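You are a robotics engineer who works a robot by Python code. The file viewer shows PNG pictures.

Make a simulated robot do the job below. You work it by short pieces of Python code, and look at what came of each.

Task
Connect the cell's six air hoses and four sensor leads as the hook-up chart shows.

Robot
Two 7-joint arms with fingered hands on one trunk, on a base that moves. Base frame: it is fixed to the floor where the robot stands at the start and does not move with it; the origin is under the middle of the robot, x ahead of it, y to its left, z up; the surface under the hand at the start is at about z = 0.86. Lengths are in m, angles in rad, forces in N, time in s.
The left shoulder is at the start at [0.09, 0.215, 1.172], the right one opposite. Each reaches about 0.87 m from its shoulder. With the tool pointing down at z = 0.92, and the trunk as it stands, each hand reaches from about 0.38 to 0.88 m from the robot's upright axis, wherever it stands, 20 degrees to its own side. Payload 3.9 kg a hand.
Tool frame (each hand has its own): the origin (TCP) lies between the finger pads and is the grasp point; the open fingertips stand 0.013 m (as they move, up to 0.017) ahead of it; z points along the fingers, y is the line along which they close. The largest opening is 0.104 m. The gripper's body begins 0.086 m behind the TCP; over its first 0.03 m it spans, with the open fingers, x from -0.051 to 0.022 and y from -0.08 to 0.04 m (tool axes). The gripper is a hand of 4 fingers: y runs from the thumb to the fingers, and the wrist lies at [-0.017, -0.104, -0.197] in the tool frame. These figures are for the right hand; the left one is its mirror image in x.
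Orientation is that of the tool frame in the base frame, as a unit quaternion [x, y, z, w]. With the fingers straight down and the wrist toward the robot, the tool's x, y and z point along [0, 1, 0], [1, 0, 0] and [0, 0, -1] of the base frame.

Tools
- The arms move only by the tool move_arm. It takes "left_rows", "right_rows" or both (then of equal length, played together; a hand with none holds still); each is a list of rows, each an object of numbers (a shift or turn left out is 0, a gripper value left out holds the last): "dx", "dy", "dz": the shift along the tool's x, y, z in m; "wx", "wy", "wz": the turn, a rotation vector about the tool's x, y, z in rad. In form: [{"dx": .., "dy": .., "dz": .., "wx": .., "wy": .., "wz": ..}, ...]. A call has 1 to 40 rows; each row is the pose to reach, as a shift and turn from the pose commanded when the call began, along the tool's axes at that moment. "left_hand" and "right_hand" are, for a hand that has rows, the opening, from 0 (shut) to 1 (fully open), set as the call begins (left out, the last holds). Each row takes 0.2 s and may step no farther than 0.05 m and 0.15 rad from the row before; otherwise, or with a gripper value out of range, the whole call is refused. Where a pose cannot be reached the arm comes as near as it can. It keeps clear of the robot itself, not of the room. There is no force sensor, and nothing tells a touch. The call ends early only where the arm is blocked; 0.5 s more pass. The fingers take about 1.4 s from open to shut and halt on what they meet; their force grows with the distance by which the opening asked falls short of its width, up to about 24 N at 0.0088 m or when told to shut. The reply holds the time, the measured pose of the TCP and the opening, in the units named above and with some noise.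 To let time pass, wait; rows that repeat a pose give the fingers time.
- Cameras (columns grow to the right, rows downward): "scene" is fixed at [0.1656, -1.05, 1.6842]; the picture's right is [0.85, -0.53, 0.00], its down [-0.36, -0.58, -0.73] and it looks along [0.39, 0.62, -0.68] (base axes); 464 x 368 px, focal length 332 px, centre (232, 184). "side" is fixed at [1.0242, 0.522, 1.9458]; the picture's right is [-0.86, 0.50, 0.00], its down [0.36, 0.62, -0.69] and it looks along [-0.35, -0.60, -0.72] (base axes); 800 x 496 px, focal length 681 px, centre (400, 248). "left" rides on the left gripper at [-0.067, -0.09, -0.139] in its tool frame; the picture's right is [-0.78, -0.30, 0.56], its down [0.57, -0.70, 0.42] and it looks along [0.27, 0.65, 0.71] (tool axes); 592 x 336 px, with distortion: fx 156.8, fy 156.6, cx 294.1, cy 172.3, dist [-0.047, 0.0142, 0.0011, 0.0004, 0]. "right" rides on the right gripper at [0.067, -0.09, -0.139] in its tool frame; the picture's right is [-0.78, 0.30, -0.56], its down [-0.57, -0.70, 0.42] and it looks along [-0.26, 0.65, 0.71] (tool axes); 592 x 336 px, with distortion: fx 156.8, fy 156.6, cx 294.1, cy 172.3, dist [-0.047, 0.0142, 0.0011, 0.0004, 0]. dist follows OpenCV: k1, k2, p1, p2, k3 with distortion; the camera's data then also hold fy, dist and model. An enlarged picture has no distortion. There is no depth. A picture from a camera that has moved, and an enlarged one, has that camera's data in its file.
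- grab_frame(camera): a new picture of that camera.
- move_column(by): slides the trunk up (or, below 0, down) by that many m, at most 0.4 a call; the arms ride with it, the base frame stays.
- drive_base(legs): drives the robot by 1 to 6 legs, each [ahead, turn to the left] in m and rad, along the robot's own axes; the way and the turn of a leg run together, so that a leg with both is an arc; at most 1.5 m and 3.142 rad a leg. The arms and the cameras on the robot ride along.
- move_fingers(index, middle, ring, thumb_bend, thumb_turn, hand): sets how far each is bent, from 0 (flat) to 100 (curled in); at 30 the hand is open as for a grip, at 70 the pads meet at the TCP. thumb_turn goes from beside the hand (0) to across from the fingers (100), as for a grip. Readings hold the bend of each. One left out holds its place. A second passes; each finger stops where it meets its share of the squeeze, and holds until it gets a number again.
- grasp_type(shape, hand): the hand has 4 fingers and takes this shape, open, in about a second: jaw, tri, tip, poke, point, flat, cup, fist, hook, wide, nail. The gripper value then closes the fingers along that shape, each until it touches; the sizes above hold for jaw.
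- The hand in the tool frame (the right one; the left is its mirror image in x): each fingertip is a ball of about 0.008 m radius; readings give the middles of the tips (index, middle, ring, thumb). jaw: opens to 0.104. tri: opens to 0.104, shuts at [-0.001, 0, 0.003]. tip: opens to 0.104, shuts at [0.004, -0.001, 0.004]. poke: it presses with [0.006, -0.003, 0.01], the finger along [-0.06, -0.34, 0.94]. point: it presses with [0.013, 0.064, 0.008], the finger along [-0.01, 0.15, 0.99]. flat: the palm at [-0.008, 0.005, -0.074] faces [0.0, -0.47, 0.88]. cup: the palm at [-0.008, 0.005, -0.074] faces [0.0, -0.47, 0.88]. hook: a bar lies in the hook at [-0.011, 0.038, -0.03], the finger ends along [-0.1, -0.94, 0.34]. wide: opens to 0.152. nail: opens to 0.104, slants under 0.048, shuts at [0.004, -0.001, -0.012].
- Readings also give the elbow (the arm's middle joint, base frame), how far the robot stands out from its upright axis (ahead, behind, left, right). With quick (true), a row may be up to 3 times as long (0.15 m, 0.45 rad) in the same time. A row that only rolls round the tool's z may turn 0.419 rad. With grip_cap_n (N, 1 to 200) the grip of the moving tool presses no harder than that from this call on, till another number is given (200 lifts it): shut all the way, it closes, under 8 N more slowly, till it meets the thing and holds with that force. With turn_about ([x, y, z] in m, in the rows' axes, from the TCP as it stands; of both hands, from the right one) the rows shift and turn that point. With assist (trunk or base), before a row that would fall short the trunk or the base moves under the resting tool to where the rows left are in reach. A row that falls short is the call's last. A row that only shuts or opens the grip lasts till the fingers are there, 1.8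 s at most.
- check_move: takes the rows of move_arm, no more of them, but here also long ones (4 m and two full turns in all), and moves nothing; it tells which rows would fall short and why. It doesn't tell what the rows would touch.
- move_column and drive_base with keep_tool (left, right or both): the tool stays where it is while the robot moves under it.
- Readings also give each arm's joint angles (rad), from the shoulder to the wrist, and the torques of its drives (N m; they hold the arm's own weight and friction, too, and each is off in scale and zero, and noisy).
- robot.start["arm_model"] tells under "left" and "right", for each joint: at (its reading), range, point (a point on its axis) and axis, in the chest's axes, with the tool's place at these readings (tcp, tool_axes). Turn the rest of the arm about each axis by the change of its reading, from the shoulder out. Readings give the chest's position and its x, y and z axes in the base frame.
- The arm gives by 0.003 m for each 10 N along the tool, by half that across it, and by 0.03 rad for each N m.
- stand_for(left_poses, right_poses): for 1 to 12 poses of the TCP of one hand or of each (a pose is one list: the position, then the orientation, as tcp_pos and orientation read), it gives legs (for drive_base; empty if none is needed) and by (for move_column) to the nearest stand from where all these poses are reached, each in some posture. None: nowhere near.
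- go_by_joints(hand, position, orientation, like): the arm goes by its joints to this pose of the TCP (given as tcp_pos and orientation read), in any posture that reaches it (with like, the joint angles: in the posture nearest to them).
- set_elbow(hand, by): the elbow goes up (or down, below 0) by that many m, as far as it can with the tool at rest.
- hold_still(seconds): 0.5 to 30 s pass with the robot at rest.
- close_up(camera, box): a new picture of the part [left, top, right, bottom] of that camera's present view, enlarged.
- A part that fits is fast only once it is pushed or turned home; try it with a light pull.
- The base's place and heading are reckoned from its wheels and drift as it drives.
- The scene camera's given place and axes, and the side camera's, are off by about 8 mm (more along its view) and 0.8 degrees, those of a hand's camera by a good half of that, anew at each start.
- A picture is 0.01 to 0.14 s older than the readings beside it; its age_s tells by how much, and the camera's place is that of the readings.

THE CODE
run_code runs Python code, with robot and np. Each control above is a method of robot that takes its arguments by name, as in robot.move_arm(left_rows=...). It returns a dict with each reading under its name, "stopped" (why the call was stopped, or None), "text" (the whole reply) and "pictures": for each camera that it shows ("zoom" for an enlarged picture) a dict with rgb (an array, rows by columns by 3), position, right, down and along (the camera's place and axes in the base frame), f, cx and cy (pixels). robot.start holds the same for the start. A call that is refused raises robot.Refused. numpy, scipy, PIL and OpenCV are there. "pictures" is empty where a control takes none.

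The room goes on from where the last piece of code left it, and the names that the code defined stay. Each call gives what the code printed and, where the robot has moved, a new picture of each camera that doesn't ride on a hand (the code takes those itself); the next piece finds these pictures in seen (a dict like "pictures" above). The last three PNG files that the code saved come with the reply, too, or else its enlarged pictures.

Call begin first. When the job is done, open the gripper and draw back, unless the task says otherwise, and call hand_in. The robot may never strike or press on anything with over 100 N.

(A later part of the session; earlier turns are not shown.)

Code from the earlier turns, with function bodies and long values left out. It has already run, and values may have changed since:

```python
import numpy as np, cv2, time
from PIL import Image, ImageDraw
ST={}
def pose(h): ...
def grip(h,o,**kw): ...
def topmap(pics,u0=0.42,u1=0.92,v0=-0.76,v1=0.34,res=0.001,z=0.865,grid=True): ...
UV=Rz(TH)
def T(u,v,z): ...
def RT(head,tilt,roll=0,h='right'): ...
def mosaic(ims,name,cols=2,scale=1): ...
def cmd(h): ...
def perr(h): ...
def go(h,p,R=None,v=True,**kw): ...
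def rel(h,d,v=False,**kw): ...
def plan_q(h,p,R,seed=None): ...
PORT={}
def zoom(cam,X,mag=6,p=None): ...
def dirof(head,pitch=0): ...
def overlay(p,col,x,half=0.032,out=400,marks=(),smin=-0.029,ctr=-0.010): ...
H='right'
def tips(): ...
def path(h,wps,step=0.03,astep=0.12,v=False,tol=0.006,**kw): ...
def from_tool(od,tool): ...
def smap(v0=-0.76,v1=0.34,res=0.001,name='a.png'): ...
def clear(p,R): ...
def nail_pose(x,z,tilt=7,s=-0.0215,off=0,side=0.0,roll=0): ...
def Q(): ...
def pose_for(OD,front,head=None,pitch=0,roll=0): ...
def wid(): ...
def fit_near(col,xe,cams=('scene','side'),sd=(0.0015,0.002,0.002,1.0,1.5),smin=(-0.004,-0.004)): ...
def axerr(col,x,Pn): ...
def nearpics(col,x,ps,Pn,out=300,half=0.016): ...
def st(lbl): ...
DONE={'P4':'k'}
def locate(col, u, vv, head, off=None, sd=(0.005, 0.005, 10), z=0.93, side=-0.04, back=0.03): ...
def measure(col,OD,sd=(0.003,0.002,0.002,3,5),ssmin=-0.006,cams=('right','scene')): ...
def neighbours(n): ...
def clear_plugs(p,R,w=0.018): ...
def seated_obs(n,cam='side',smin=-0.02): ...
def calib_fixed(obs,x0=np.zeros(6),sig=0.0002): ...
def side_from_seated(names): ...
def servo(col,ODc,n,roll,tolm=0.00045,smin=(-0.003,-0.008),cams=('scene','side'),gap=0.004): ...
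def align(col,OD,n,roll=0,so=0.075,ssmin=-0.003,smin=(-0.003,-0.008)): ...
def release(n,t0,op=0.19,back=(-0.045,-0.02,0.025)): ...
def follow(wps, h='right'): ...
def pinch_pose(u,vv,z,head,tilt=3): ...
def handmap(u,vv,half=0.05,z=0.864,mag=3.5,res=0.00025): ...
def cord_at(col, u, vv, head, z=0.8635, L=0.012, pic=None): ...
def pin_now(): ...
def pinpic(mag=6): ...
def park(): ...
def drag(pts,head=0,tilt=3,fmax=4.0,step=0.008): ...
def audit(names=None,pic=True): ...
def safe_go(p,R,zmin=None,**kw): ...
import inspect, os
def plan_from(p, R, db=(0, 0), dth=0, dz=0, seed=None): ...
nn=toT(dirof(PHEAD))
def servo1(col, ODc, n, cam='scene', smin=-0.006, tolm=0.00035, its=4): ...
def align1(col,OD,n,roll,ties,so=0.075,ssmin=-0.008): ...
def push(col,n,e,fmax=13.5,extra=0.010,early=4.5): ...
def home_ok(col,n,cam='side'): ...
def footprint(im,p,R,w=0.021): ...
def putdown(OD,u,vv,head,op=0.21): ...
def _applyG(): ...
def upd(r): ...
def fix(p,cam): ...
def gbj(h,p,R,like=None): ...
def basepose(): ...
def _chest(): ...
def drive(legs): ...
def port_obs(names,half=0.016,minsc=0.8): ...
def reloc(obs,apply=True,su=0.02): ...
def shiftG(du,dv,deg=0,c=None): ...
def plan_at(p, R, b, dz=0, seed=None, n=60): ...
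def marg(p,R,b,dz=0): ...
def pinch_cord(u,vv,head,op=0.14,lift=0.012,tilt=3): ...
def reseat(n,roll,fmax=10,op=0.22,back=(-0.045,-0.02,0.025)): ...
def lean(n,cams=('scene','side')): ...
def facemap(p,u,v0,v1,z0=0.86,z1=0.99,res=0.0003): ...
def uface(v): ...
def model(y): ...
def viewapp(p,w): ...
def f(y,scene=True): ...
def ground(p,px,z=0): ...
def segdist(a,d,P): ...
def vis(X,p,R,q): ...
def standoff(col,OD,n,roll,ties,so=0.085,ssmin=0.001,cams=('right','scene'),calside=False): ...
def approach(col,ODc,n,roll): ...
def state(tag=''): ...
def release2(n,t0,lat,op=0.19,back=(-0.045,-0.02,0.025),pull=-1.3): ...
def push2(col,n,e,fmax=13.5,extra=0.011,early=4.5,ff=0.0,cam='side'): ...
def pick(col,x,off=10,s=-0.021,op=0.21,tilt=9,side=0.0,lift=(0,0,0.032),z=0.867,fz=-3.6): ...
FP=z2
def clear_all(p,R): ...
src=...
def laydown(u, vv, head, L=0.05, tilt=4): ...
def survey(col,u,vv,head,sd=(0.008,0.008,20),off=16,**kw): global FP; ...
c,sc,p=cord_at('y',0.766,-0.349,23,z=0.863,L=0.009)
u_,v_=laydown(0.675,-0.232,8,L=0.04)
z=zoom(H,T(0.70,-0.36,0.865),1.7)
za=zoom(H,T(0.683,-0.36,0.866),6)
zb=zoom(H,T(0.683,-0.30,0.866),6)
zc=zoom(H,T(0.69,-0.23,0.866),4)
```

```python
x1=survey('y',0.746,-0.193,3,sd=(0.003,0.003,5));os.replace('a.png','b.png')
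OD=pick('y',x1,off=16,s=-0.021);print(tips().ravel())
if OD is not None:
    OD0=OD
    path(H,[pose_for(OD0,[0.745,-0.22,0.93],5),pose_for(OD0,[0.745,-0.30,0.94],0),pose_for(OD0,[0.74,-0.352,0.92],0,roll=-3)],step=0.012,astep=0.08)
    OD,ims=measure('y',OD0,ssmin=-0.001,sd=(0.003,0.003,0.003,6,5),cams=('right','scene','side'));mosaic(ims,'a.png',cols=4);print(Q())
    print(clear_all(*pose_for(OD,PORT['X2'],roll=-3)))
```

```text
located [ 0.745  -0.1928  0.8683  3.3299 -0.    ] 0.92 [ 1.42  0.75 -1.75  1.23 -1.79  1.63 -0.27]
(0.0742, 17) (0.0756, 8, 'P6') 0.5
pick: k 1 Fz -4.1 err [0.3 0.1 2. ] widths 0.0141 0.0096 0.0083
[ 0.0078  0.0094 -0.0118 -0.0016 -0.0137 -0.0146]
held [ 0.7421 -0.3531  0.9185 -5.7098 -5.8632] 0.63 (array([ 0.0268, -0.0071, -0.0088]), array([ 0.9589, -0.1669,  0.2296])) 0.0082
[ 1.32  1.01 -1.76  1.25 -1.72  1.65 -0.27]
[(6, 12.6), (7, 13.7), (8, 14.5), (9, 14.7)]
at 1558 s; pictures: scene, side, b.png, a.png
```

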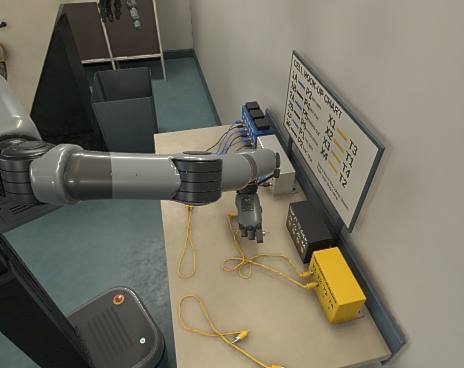

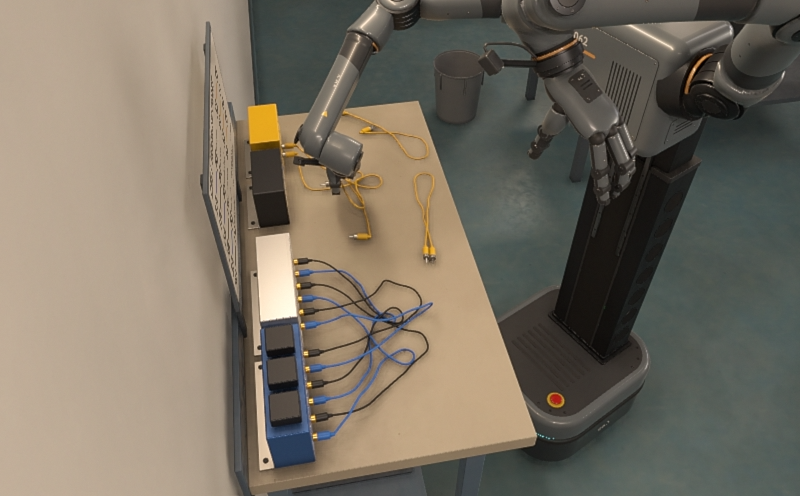

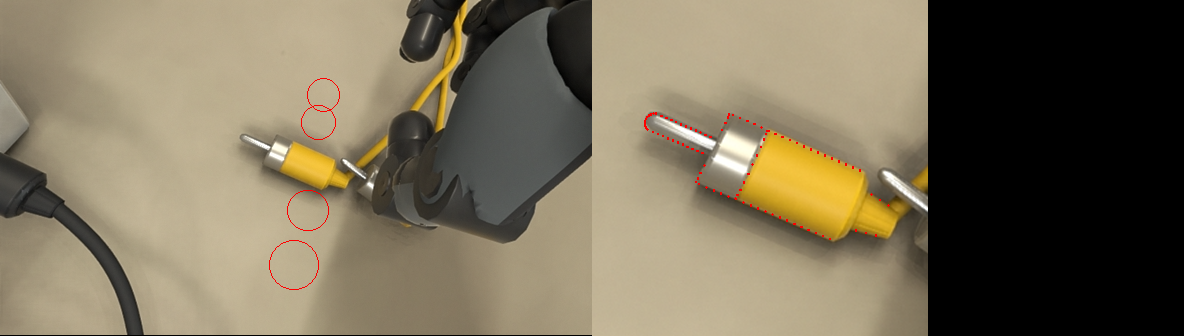

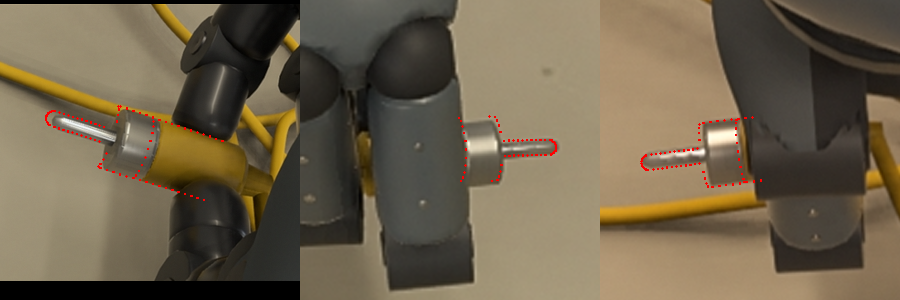

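```python
OD,ODc,ims=standoff('y',OD,'X2',-2,['X1','X2','X3','X4'],ssmin=-0.003)
approach('y',ODc,'X2',-2)
ODc,e,i2=servo('y',ODc,'X2',-2,tolm=0.0004,smin=(-0.003,-0.004));mosaic(ims+i2,'a.png',cols=5)
t0=None
if np.hypot(*e[1:])<0.0005: t0,lat=push2('y','X2',e,ff=0.0001,cam='side')
```

```text
clear (0.0126, 6) (0.0849, 2, 'T1')
ports ['X2', 'X3', 'X4', 'X1'] shift [ 0.0007 -0.0006  0.0002] [ 0.0005 -0.0002 -0.004 ] res 0.03
standoff [ 0.7472 -0.3549  0.9003  1.7864  1.3242] 0.74 (array([ 0.0255, -0.0067, -0.0087]), array([ 0.9593, -0.1948,  0.2046])) 0.0082 [ 1.31  1.03 -1.79  1.34 -1.84  1.54 -0.22]
near [1.3 0.4] [0.37, 0.81] [-5.79  0.25 -0.66]
near [1.7 0.7] [0.36, 0.79] [-5.22  0.53 -0.82]
near [2.1 1.2] [0.38, 0.78] [-4.89  0.58 -0.04]
near [1.9 1.2] [0.38, 0.79] [-4.93 -0.89  0.56]
near [1.5 1. ] [0.39, 0.77] [-4.83 -0.98  0.01]
near [1.6 0.8] [0.38, 0.79] [-5.27 -0.12  0.14]
push -3:0.1(0.0/0.0) -1:0.4(0.0/0.0) 1:0.4(0.0/0.8) 3:1.9(-0.2/0.3) 5:3.3(-0.1/1.5) 7:3.0(-0.5/-0.1) 9:4.5(-0.5/-0.7) 11:6.3(-0.1/-0.5) 13:8.0(0.2/0.4) 15:9.4(0.2/0.2) 17:11.4(0.3/-0.6) 19:9.4(0.7/0.6) 21:11.9(0.3/0.7) 23:14.2(0.3/0.7) F [14.2  1.5 -2.8] [-0.0066 -0.0009 -0.0011] 0.0082
at 1572 s; pictures: scene, side, a.png, b.png
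```

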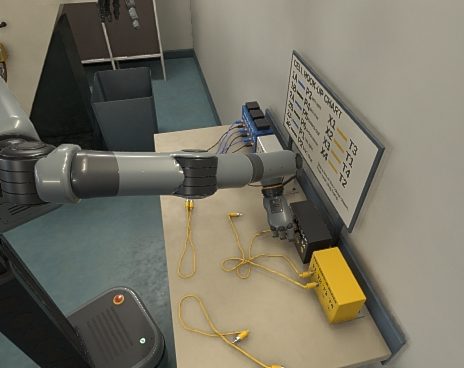

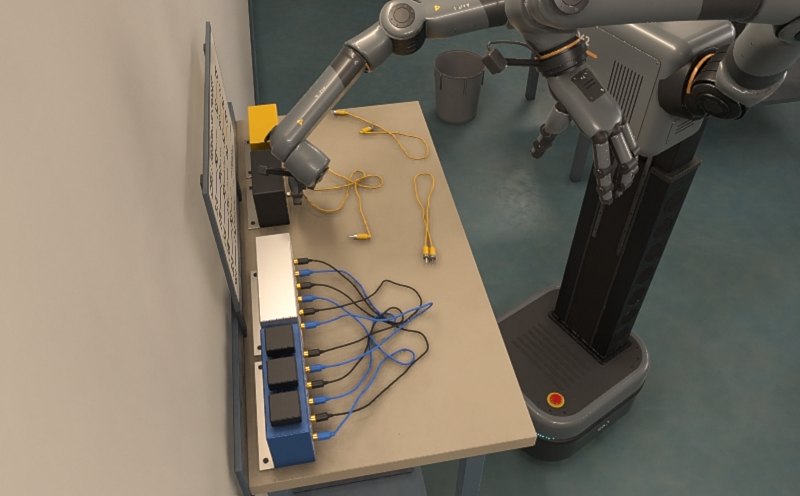

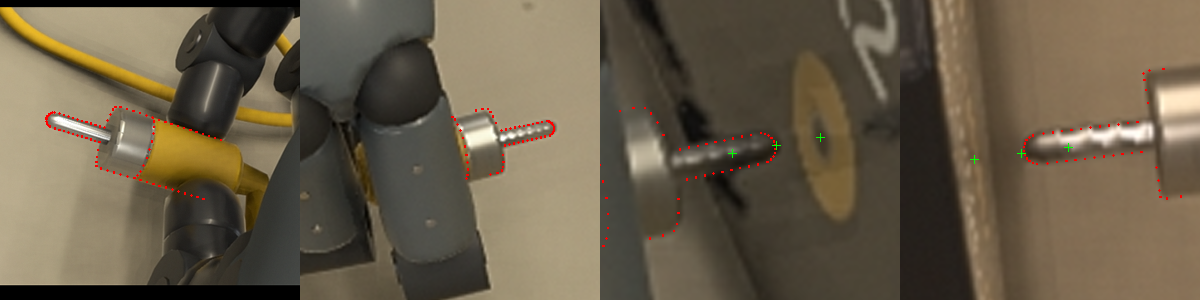

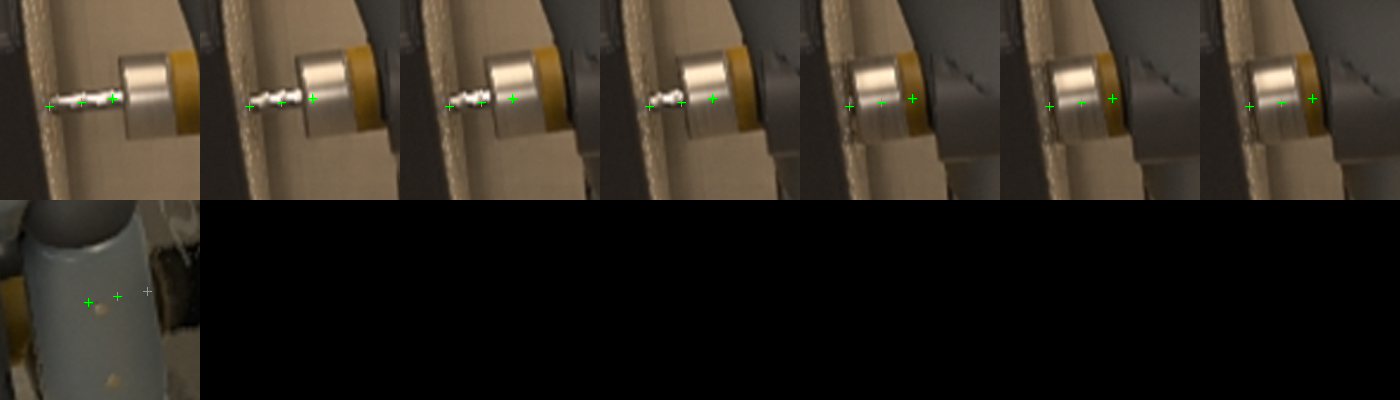

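```python
release2('X2',t0,lat,back=(-0.04,0.0,0.03));DONE['X2']='y'
path(H,[(T(0.66,-0.50,1.04),RT(-10,8)),(T(0.60,-0.70,1.08),RT(-20,8))])
audit(['X2','T1','T2']);side_from_seated(['X2','T1']);os.replace('a.png','b.png');smap(-0.74,-0.08,0.0006)
```

```text
pull [[4.8, 0.3, -1.6], [3.6, -0.2, -2.9], [1.7, -0.2, -1.2], [-1.8, -1.1, -0.9]]
X2 [-0.19 -0.13  0.14] 0.69
T1 [ 0.03 -0.22  0.29] 0.66
T2 [-0.01 -0.01  0.01] 0.68
X2 side shift [-0.1894 -0.138   0.1473] 0.69
T1 side shift [ 0.0458 -0.2241  0.2869] 0.66
side res [ 0.02 -0.08 -0.32 -0.08  0.2   0.09  0.2   0.17 -0.15 -0.06  0.1  -0.06 -0.04  0.02]
at 1582 s; pictures: scene, side, c.png, b.png, a.png
```

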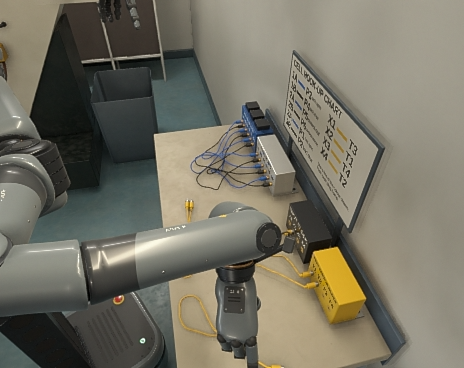

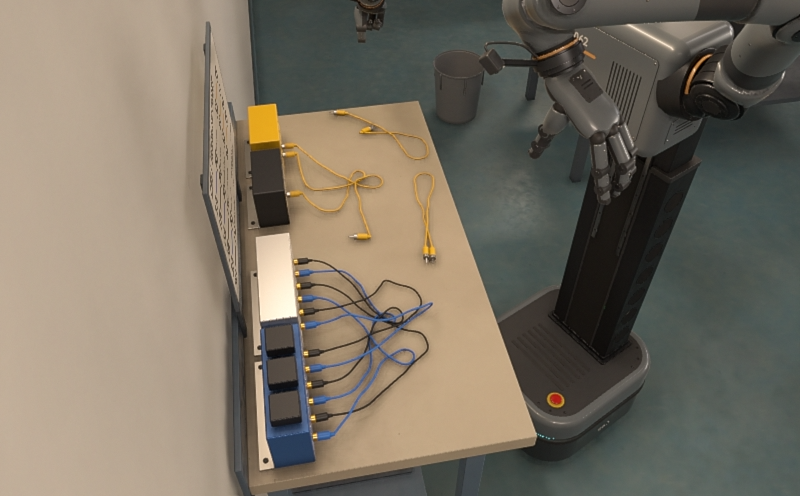

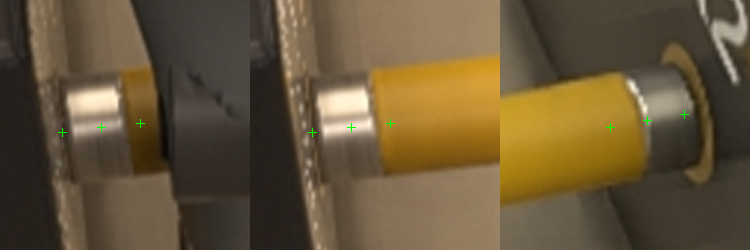

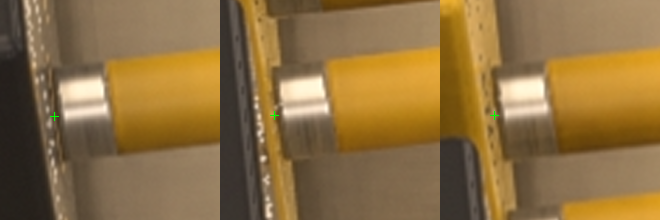

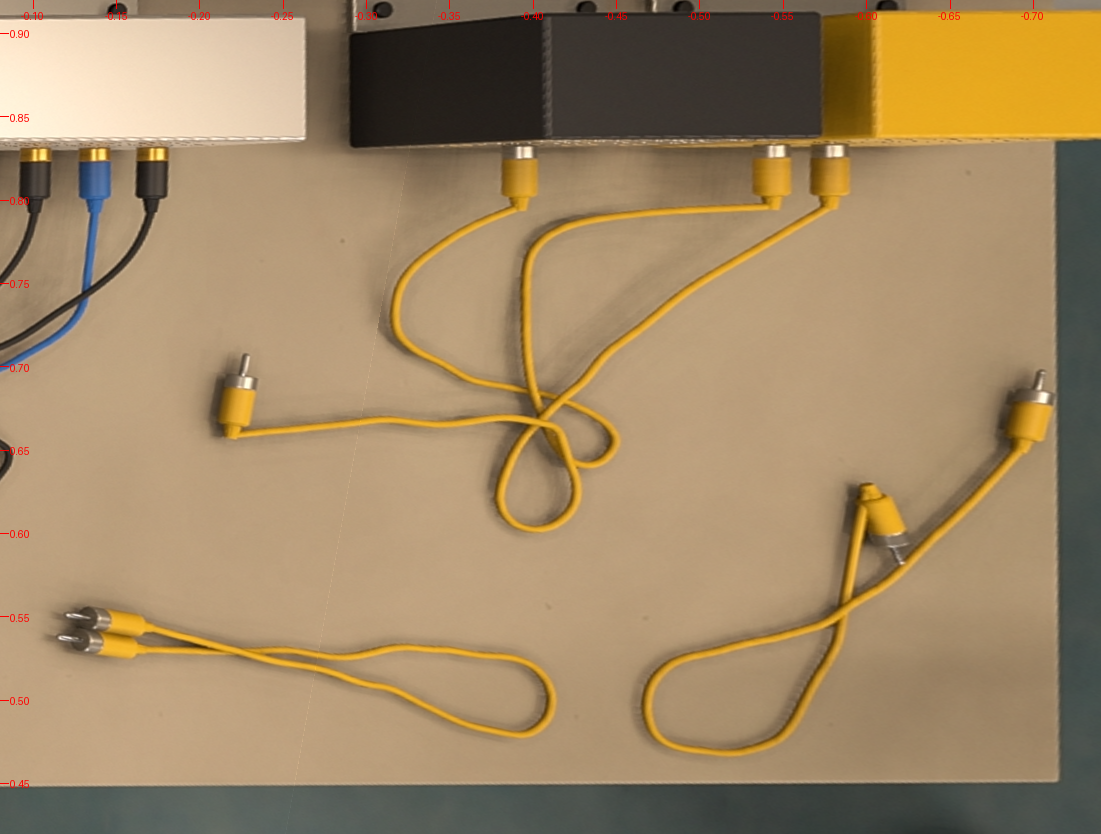

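```python
grip(H,0.21)
x1=survey('y',0.683,-0.697,-14,sd=(0.005,0.005,8))
```

```text
located [  0.6892  -0.6999   0.8683 -15.5605   0.    ] 0.92 [ 1.3   1.92 -2.08  1.67 -1.96  1.14 -0.56]
(0.0947, 17) (0.1314, 17, 'T2') 0.86
at 1584 s; pictures: scene, side, a.png
```

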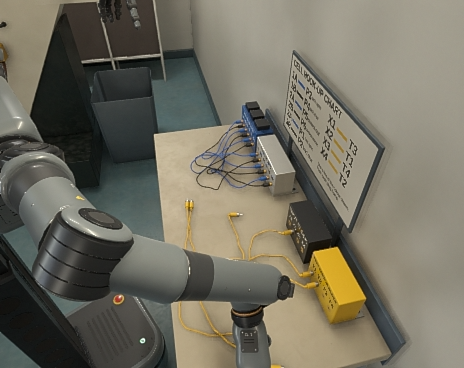

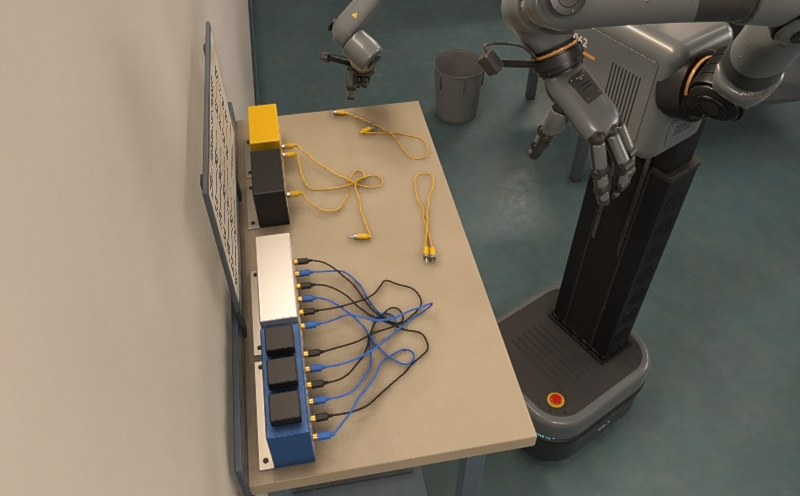

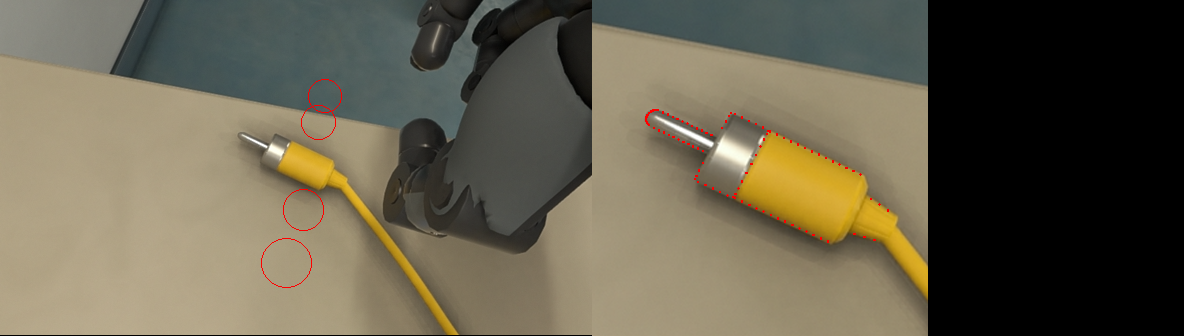

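```python
OD=pick('y',x1,off=16,s=-0.021,op=0.20,fz=-3.0,lift=(0,0.008,0.032));print(tips().ravel())
if OD is not None:
    OD0=OD
    path(H,[pose_for(OD0,[0.70,-0.65,0.93],0),pose_for(OD0,[0.735,-0.58,0.93],0,roll=-10)],step=0.012,astep=0.08)
    OD,ims=measure('y',OD0,ssmin=0.001,sd=(0.003,0.003,0.003,6,5),cams=('right','scene','side'));mosaic(ims,'a.png',cols=4);print(Q())
    print(clear_all(*pose_for(OD,PORT['T3'],roll=25)),clear_plugs(*pose_for(OD,PORT['T3'],roll=25)))
```

```text
pick: k 0 Fz -4.3 err [0.9 0.4 1.5] widths 0.0141 0.0092 0.0083
[ 0.008   0.01   -0.0122 -0.0013 -0.0141 -0.0143]
held [ 0.7349 -0.5806  0.9287 -3.5375 -3.3396] 0.63 (array([ 0.0245, -0.0063, -0.0088]), array([ 0.9583, -0.2113,  0.1927])) 0.0074
[ 1.38  1.45 -2.04  1.44 -1.84  1.45 -0.44]
[(6, 8.3), (9, 8.5), (7, 8.6), (8, 8.8)] (0.0033, 22, 'T2')
at 1595 s; pictures: scene, side, a.png
```

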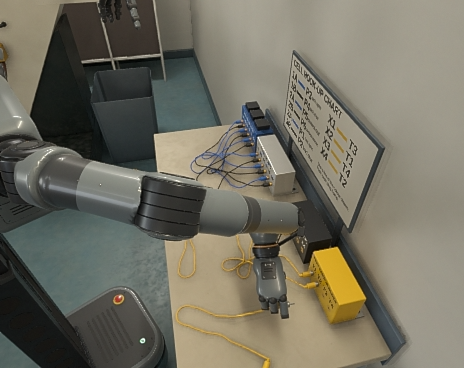

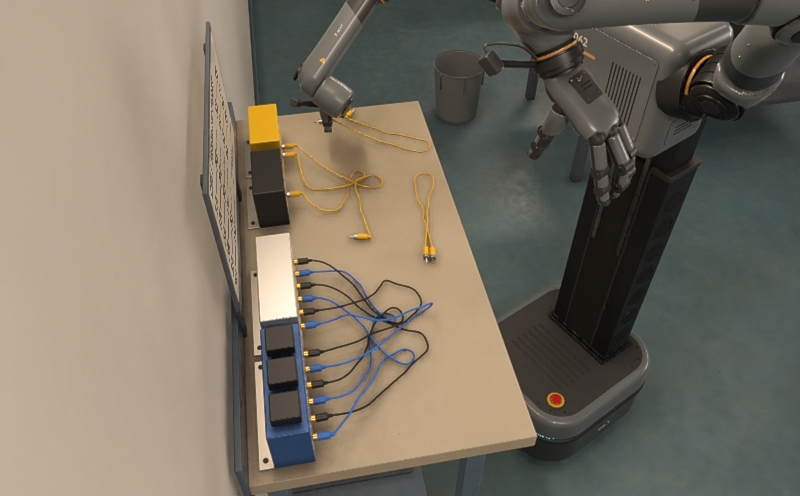

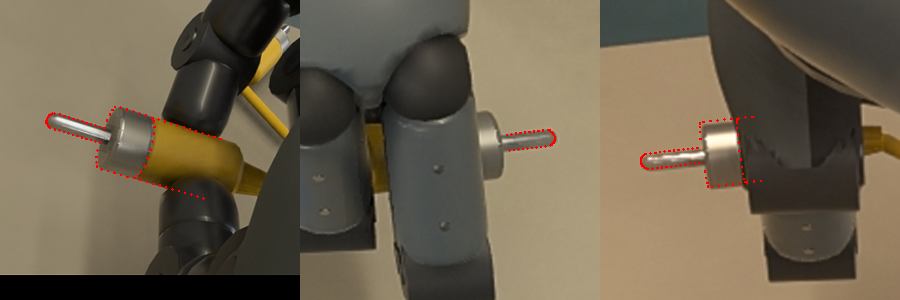

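```python
go(H,*pose_for(OD,PORT['T3']-0.085*nn+[0,0,0.012],roll=25),step=0.012,astep=0.08,v=False)
OD,ODc,ims=standoff('y',OD,'T3',25,['X4','T3','T4'],so=0.08,cams=('right','side'))
approach('y',ODc,'T3',25)
ODc,e,i2=servo1('y',ODc,'T3','side',smin=-0.006,tolm=0.0003)
x=from_tool(ODc,cmd(H));mosaic(ims+i2+nearpics('y',x,[zoom('scene',UV@PORT['T3'])],PORT['T3'])+nearpics('y',x,[zoom(H,UV@PORT['T3'])],PORT['T3'],half=0.03),'a.png',cols=5)
```

```text
clear (0.0083, 6) (0.0033, 22, 'T2')
ports ['T3', 'T4'] shift [-0.0001  0.     -0.    ] [ 0.0007  0.     -0.0028] res 0.04
standoff [ 0.7547 -0.5663  0.8992  0.1703  0.2803] 0.82 (array([ 0.024 , -0.0061, -0.0087]), array([ 0.9592, -0.2125,  0.1865])) 0.0075 [ 1.19  1.66 -1.94  1.39 -1.4   0.91 -0.9 ]
near1 0.71 [-0.19  0.06 -0.09] [-4.19  0.07 -0.09]
at 1601 s; pictures: scene, side, a.png
```

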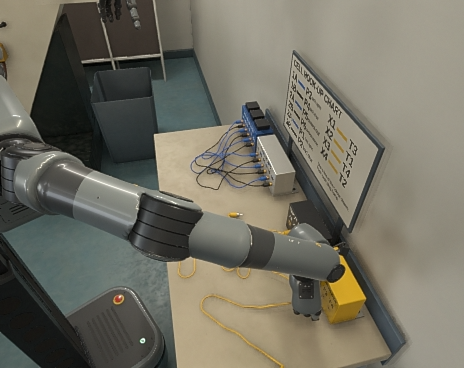

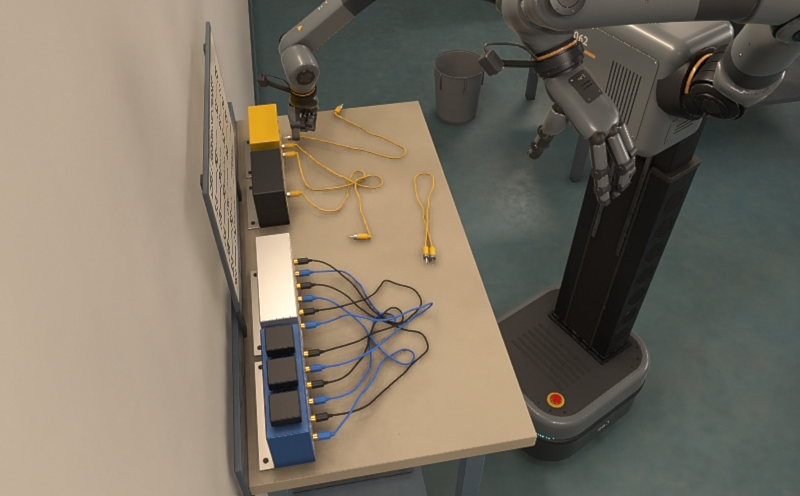

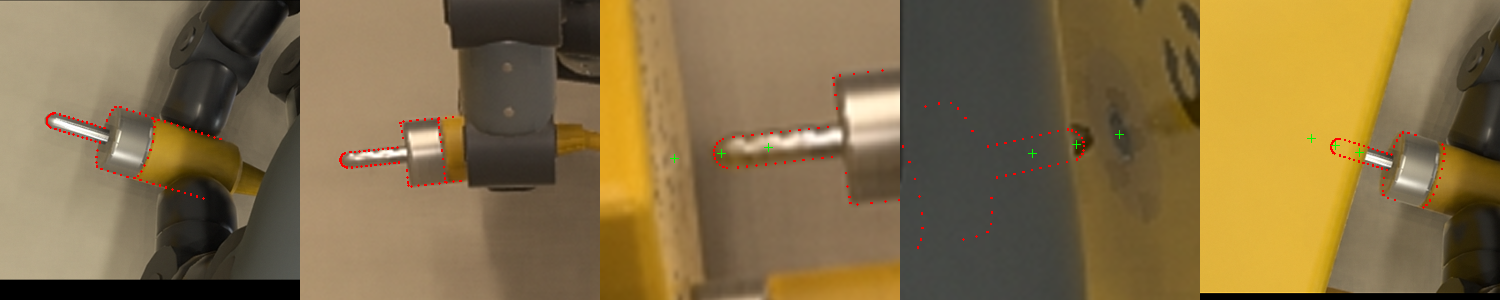

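```python
t0,lat=push2('y','T3',e,ff=0.0002,cam='side')
```

```text
push -2:-0.7(0.0/0.0) -0:-0.3(0.0/0.0) 2:-0.2(0.0/1.0) 4:0.8(-0.3/-0.4) 6:1.7(0.1/-0.4) 8:3.1(0.4/0.7) 10:3.3(0.5/-2.2) 12:4.0(1.3/-0.8) 14:5.4(1.7/-0.3) 16:6.8(2.1/0.1) 18:9.2(2.3/-1.0) 20:7.1(3.1/-0.5) 22:9.8(2.9/-0.3) 24:12.5(3.5/-0.0) 24:13.1(4.1/-0.0) F [13.1  1.4  1.1] [-0.0064 -0.0053 -0.0027] 0.0079
at 1609 s; pictures: scene, side, b.png
```

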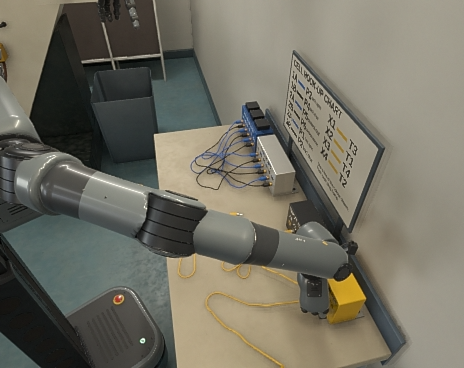

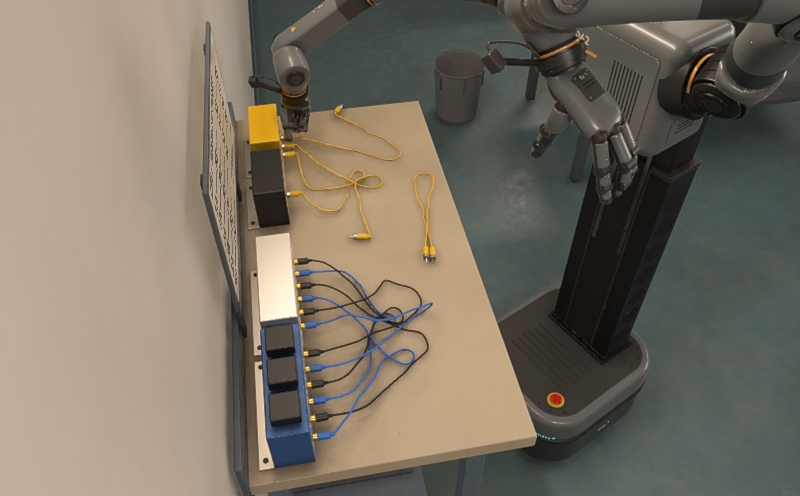

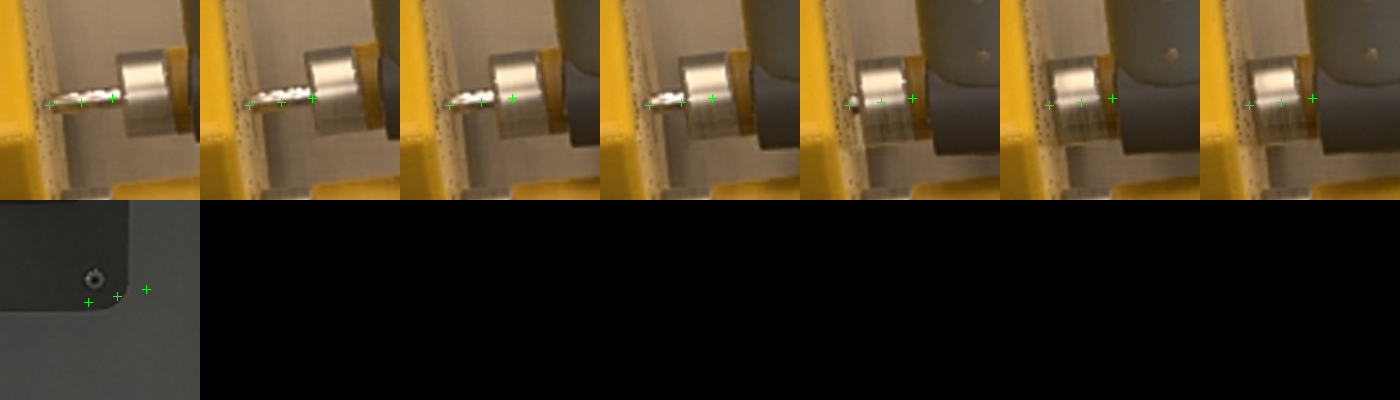

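```python
release2('T3',t0,lat,back=(-0.04,-0.015,0.03));DONE['T3']='y'
path(H,[(T(0.66,-0.62,1.0),RT(-30,8))])
z=zoom(H,T(0.66,-0.69,0.865),3);topmap([z],u0=0.56,u1=0.76,v0=-0.78,v1=-0.58,res=0.0003,z=0.865).save('b.png')
audit(['T1','T2','T3'])
```

```text
pull [[4.5, 1.3, 0.6], [3.7, 0.6, 2.0], [1.1, 0.5, 1.8], [-1.1, 0.2, 1.2], [-2.0, 0.2, 1.1]]
T1 [-0.   -0.22  0.28] 0.66
T2 [-0.   -0.01  0.02] 0.67
T3 [ 0.15 -0.03  0.05] 0.66
at 1618 s; pictures: scene, side, c.png, b.png, a.png
```

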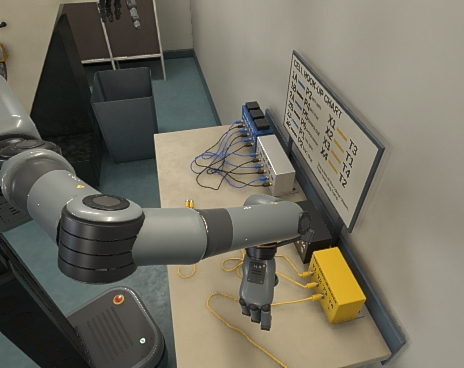

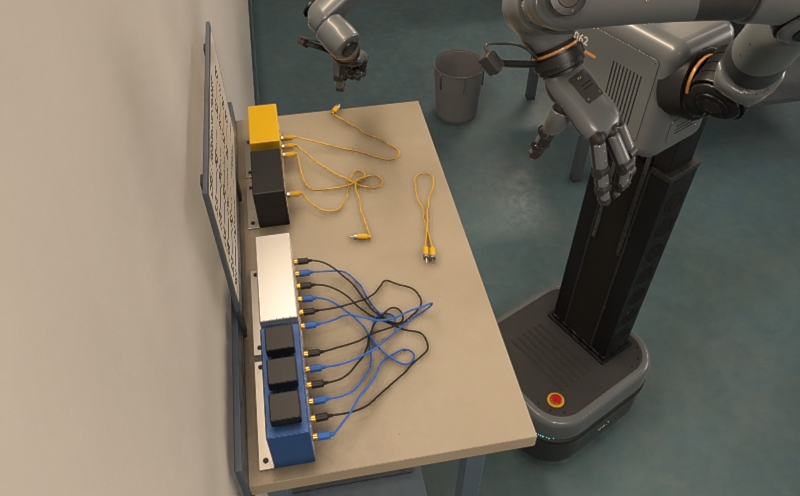

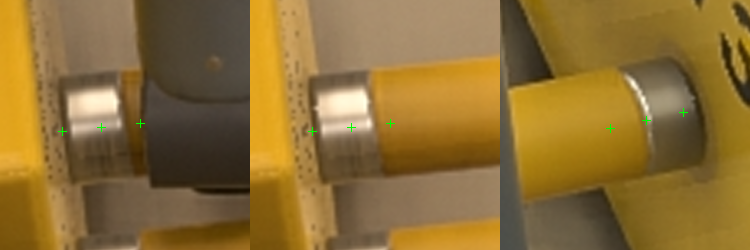

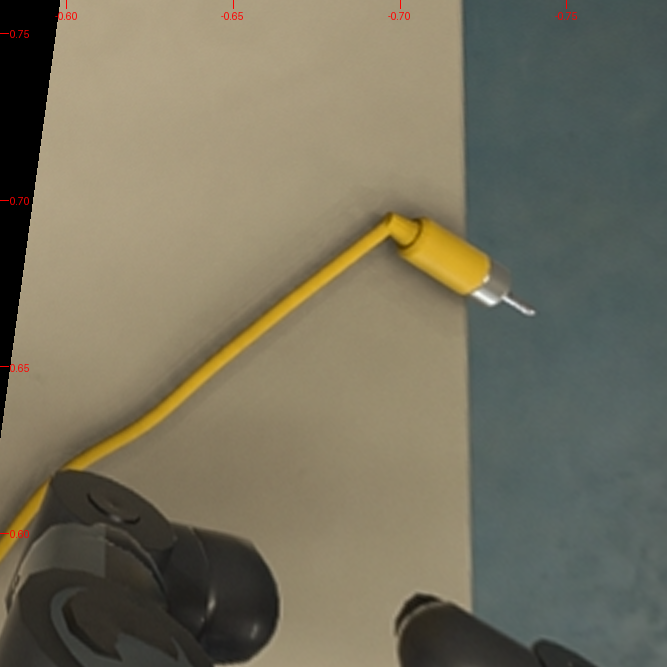

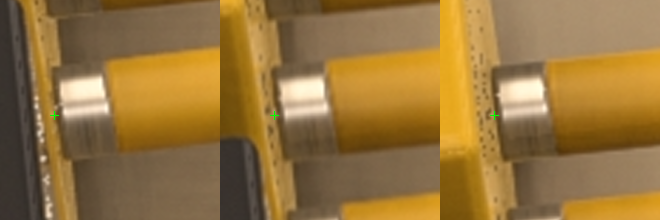

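```python
grip(H,0.14)
go(H,*pinch_pose(0.655,-0.655,0.93,-50,5),v=False)
c,sc,p=cord_at('y',0.674,-0.668,-53,z=0.863,L=0.009);print(c,sc)
pinch_cord(c[0],c[1],-50,op=0.125,tilt=4,lift=0.004)
drag([(0.665,-0.645,0.89),(0.66,-0.63,0.94)],head=-40,tilt=4,step=0.01,fmax=6)
u_,v_=laydown(0.61,-0.625,0,L=0.037)
x1=survey('y',u_,v_,0,sd=(0.012,0.012,25))
```

```text
[ 0.6708 -0.6704  0.863 ] 0.9897700478048885
Fz -5.735789715441479 [ 0.0011 -0.0004  0.0022]
width 0.004 [ 0.0081  0.0061 -0.0119  0.0007 -0.012  -0.0145]
width 0.0 [ 0.0086  0.0037 -0.0124  0.0009 -0.0102 -0.013 ]
(0.665, -0.645, 0.89) dF [-0.3  1.   1.3] err [-0.1  0.3 -2.3] [ 1.18  1.55 -2.01  1.29 -1.48  1.32 -0.45]
(0.66, -0.63, 0.94) dF [-0.1  0.6 -0.1] err [ 2.4 -0.2 -1.7] [ 1.28  1.67 -1.97  1.42 -1.54  1.44 -0.42]
located [  0.6505  -0.6624   0.8683 -52.3144  -0.    ] 0.51 [ 1.3   1.92 -2.01  1.84 -2.11  1.15 -0.55]
(0.0877, 17) (0.1157, 17, 'T3') 0.64
at 1639 s; pictures: scene, side, a.png
```

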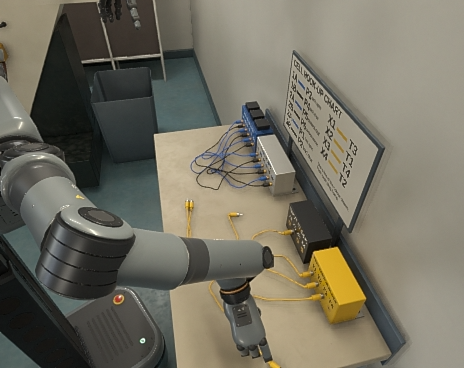

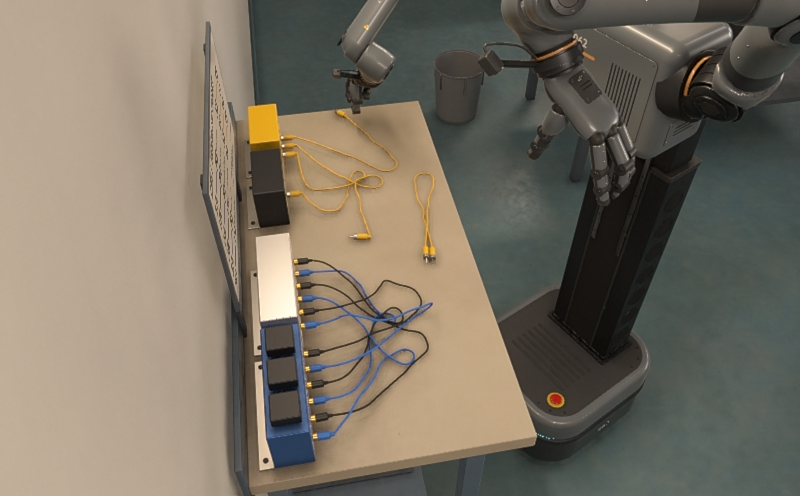

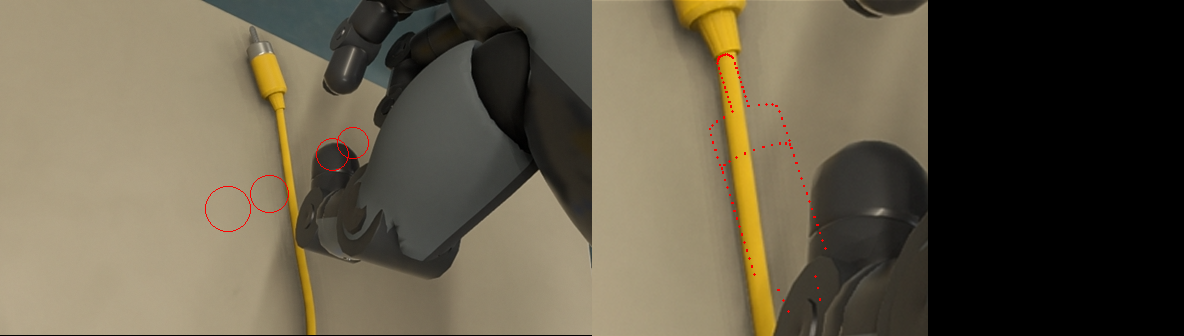

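```python
x1=survey('y',0.683,-0.701,-50,sd=(0.006,0.006,10))
```

```text
located [  0.6816  -0.7037   0.8683 -51.4018   0.    ] 0.93 [ 1.24  1.7  -2.03  1.39 -1.53  1.38 -0.24]
(0.0656, 17) (0.1153, 12, 'T3') 0.66
at 1642 s; pictures: scene, side, a.png
```

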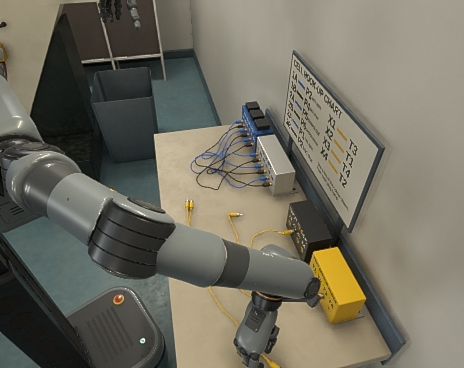

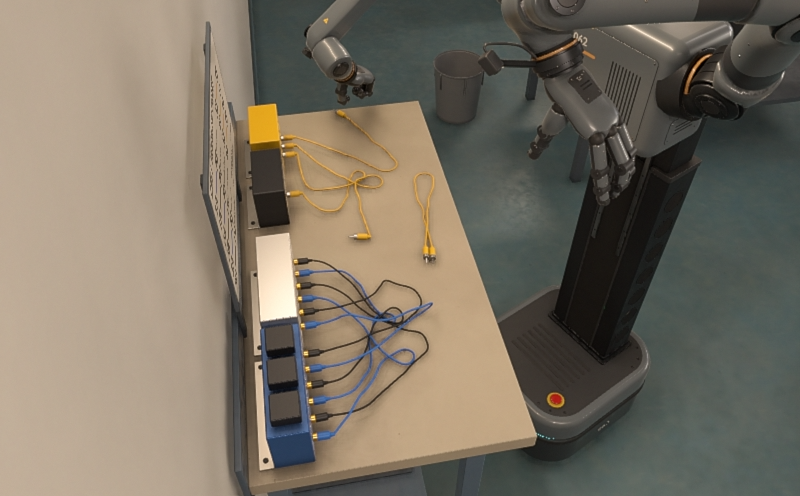

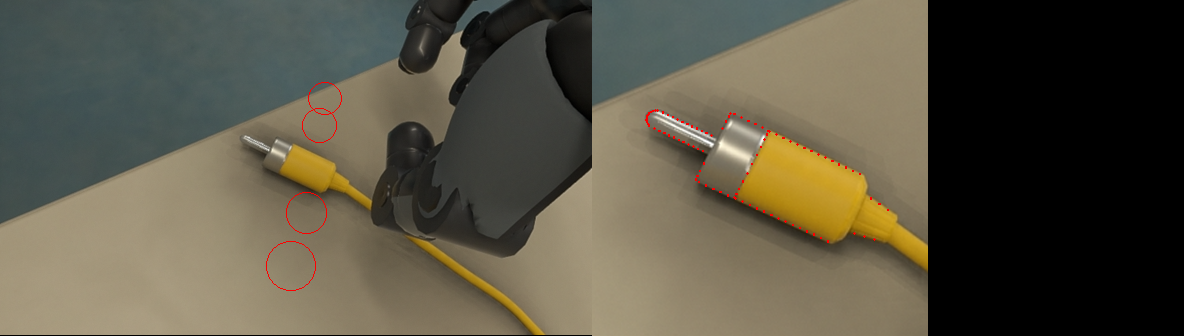

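```python
OD=pick('y',x1,off=16,s=-0.021,op=0.205,lift=(-0.004,0.006,0.032));print(tips().ravel())
if OD is not None:
    OD0=OD
    path(H,[pose_for(OD0,[0.68,-0.66,0.95],-35),pose_for(OD0,[0.68,-0.50,0.98],0),pose_for(OD0,[0.70,-0.36,0.96],0,roll=-10),pose_for(OD0,[0.735,-0.318,0.922],0,roll=-23)],step=0.012,astep=0.08)
    OD,ims=measure('y',OD0,ssmin=-0.003,sd=(0.003,0.003,0.003,6,5),cams=('right','scene'));mosaic(ims,'a.png',cols=4);print(Q())
    for r in (-22,-24): print(clear_all(*pose_for(OD,PORT['X1'],roll=r)),clear_plugs(*pose_for(OD,PORT['X1'],roll=r)),round(plan_q(H,*pose_for(OD,PORT['X1']+[0.01,0,0],roll=r))[2],2))
```

```text
pick: k 0 Fz -4.4 err [2.5 0.9 1. ] widths 0.0127 0.0095 0.0071
[ 0.0078  0.0087 -0.0116 -0.0012 -0.0143 -0.0135]
held [ 0.7341 -0.3203  0.9187 -2.6574 -1.7678] 0.68 (array([ 0.0252, -0.007 , -0.0081]), array([ 0.9587, -0.226 ,  0.1729])) 0.007
[ 1.4   0.64 -1.98  0.94 -1.67  1.86 -0.26]
[(5, 13.5), (6, 14.7), (0, 15.5), (1, 16.7)] (0.0013, 20, 'X2') 0.04
[(5, 13.5), (6, 14.5), (0, 15.5), (1, 16.7)] (0.0023, 20, 'X2') 0.0
at 1657 s; pictures: scene, side, a.png
```

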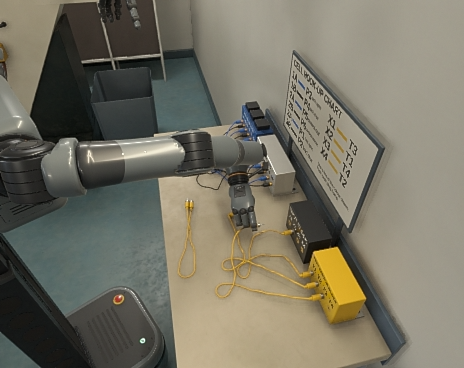

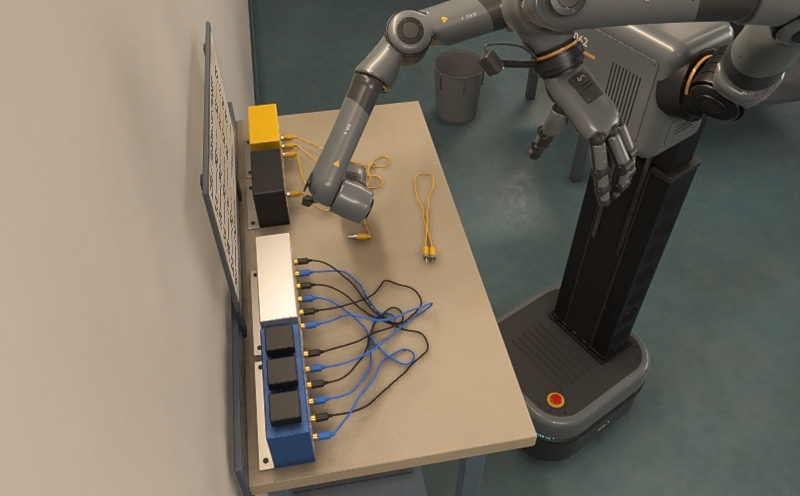

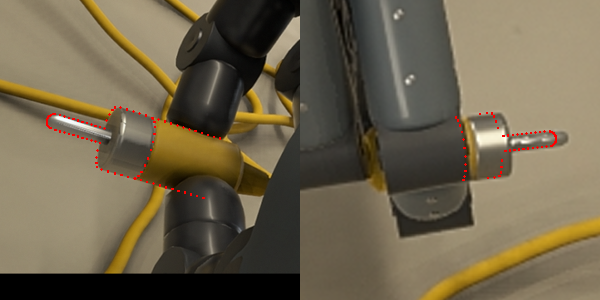

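```python
b=basepose();print(b,perr(H))
for dz in (0,-0.03,-0.06):
    for da,dth in ((0,0),(0.03,0),(0.05,0),(0.03,5)):
        bb=(b[0]+da*np.cos(np.radians(b[2])),b[1]+da*np.sin(np.radians(b[2])),b[2]+dth);o=[]
        for so in (-0.012,0.09):
            q,e_,m,_=plan_at(*pose_for(OD,PORT['X1']-so*nn,roll=-23),bb,dz,ST['right_joint angles']);o.append((np.round(q[[3,5]],2).tolist(),round(float(e_),4),round(float(m),2)))
        print(dz,da,dth,o)
```

```text
[ 0.0898 -0.2605 26.2993] (array([-0.0016, -0.0022, -0.0023]), array([0.0016, 0.0017, 0.0038]))
0 0 0 [([0.03, 1.66], 0.0134, 0.0), ([0.93, 1.79], 0.0, 0.22)]
0 0.03 0 [([0.42, 1.76], 0.0, 0.25), ([1.1, 1.78], 0.0, 0.23)]
0 0.05 0 [([0.64, 1.76], 0.0, 0.24), ([1.2, 1.77], 0.0, 0.24)]
0 0.03 5 [([0.63, 1.75], 0.0, 0.25), ([1.2, 1.77], 0.0, 0.24)]
-0.03 0 0 [([0.04, 1.75], 0.002, 0.0), ([1.02, 1.81], 0.0, 0.2)]
-0.03 0.03 0 [([0.58, 1.79], 0.0, 0.22), ([1.18, 1.79], 0.0, 0.21)]
-0.03 0.05 0 [([0.76, 1.79], 0.0, 0.22), ([1.28, 1.79], 0.0, 0.22)]
-0.03 0.03 5 [([0.74, 1.78], 0.0, 0.23), ([1.28, 1.79], 0.0, 0.22)]
-0.06 0 0 [([0.33, 1.81], 0.0, 0.19), ([1.09, 1.82], 0.0, 0.18)]
-0.06 0.03 0 [([0.69, 1.82], 0.0, 0.19), ([1.25, 1.81], 0.0, 0.19)]
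-0.06 0.05 0 [([0.85, 1.81], 0.0, 0.2), ([1.35, 1.81], 0.0, 0.2)]
-0.06 0.03 5 [([0.84, 1.8], 0.0, 0.2), ([1.34, 1.81], 0.0, 0.2)]
at 1657 s; pictures: none, as the robot has not moved
```

```python
src=open('lib24.py').read();i=src.index('def reloc');j=src.index('def shiftG');exec(src[i:j].replace('y[2]/1.0','y[2]/0.15'))
path(H,[pose_for(OD,[0.66,-0.35,0.95],0,roll=-10)],step=0.015)
drive([(0.05,0)])
p,R=pose(H);gbj(H,p,R)
go(H,*pose_for(OD,[0.70,-0.37,0.935],0,roll=-5),v=False);ob=port_obs(['X1','X3','X4'],half=0.014)
go(H,*pose_for(OD,[0.71,-0.32,0.925],0,roll=-15),v=False);ob+=port_obs(['X1','X3','X4'],half=0.014)
reloc(ob)
go(H,*pose_for(OD,[0.735,-0.318,0.915],0,roll=-23),v=False)
OD,ims=measure('y',OD,ssmin=-0.003,sd=(0.003,0.003,0.003,3,3),cams=('right','scene'))
OD,ODc,ims=standoff('y',OD,'X1',-23,['X1','X3','X4'],so=0.09,ssmin=-0.003);mosaic(ims,'a.png')
```

```text
base [ 0.1345 -0.2354 26.1274] (array([ 0.0055,  0.0016, -0.004 ]), array([-0.0012,  0.0089,  0.0048]))
right gbj [ 0.6848 -0.3284  0.9347] (array([-0.0008,  0.    ,  0.0007]), array([ 0.002 , -0.0037,  0.0025])) [1.484, 1.033, -1.937, 1.583, -1.672, 1.719, -0.003]
X1 [ 0.   0.2 -3.1] 0.91 0.03
X3 [ 0.  -1.  -1.7] 0.93 0.03
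X4 [ 0.  -1.1 -1.4] 0.94 0.02
X1 [ 0.  -1.2 -1.7] 0.93 0.03
X3 [ 0.  -1.9 -1.4] 0.93 0.03
X4 [ 0.  -2.  -1.2] 0.95 0.03
reloc du,dv,dz mm [ 1.22 -0.5  -0.34] deg -0.158 res mm [-0.4 -1.  -0.1  0.3  0.1  0.1  0.2  0.2  0.1  0.2  0.1  0.2]
held [ 0.7352 -0.3178  0.9138  1.9929 -0.0034] 0.79 (array([ 0.025 , -0.0079, -0.0078]), array([ 0.9537, -0.2566,  0.157 ])) 0.0064
clear (0.013, 5) (0.0024, 20, 'X2')
ports ['X3', 'X1'] shift [-0.0007  0.0002 -0.0002] [-0.0006  0.0002 -0.0008] res 0.01
standoff [ 0.7419 -0.3199  0.9001  0.3288 -0.3139] 0.78 (array([ 0.0251, -0.0077, -0.0074]), array([ 0.9534, -0.2548,  0.1619])) 0.0064 [ 1.37  0.74 -1.98  1.18 -1.7   1.83 -0.09]
at 1666 s; pictures: scene, side, a.png
```

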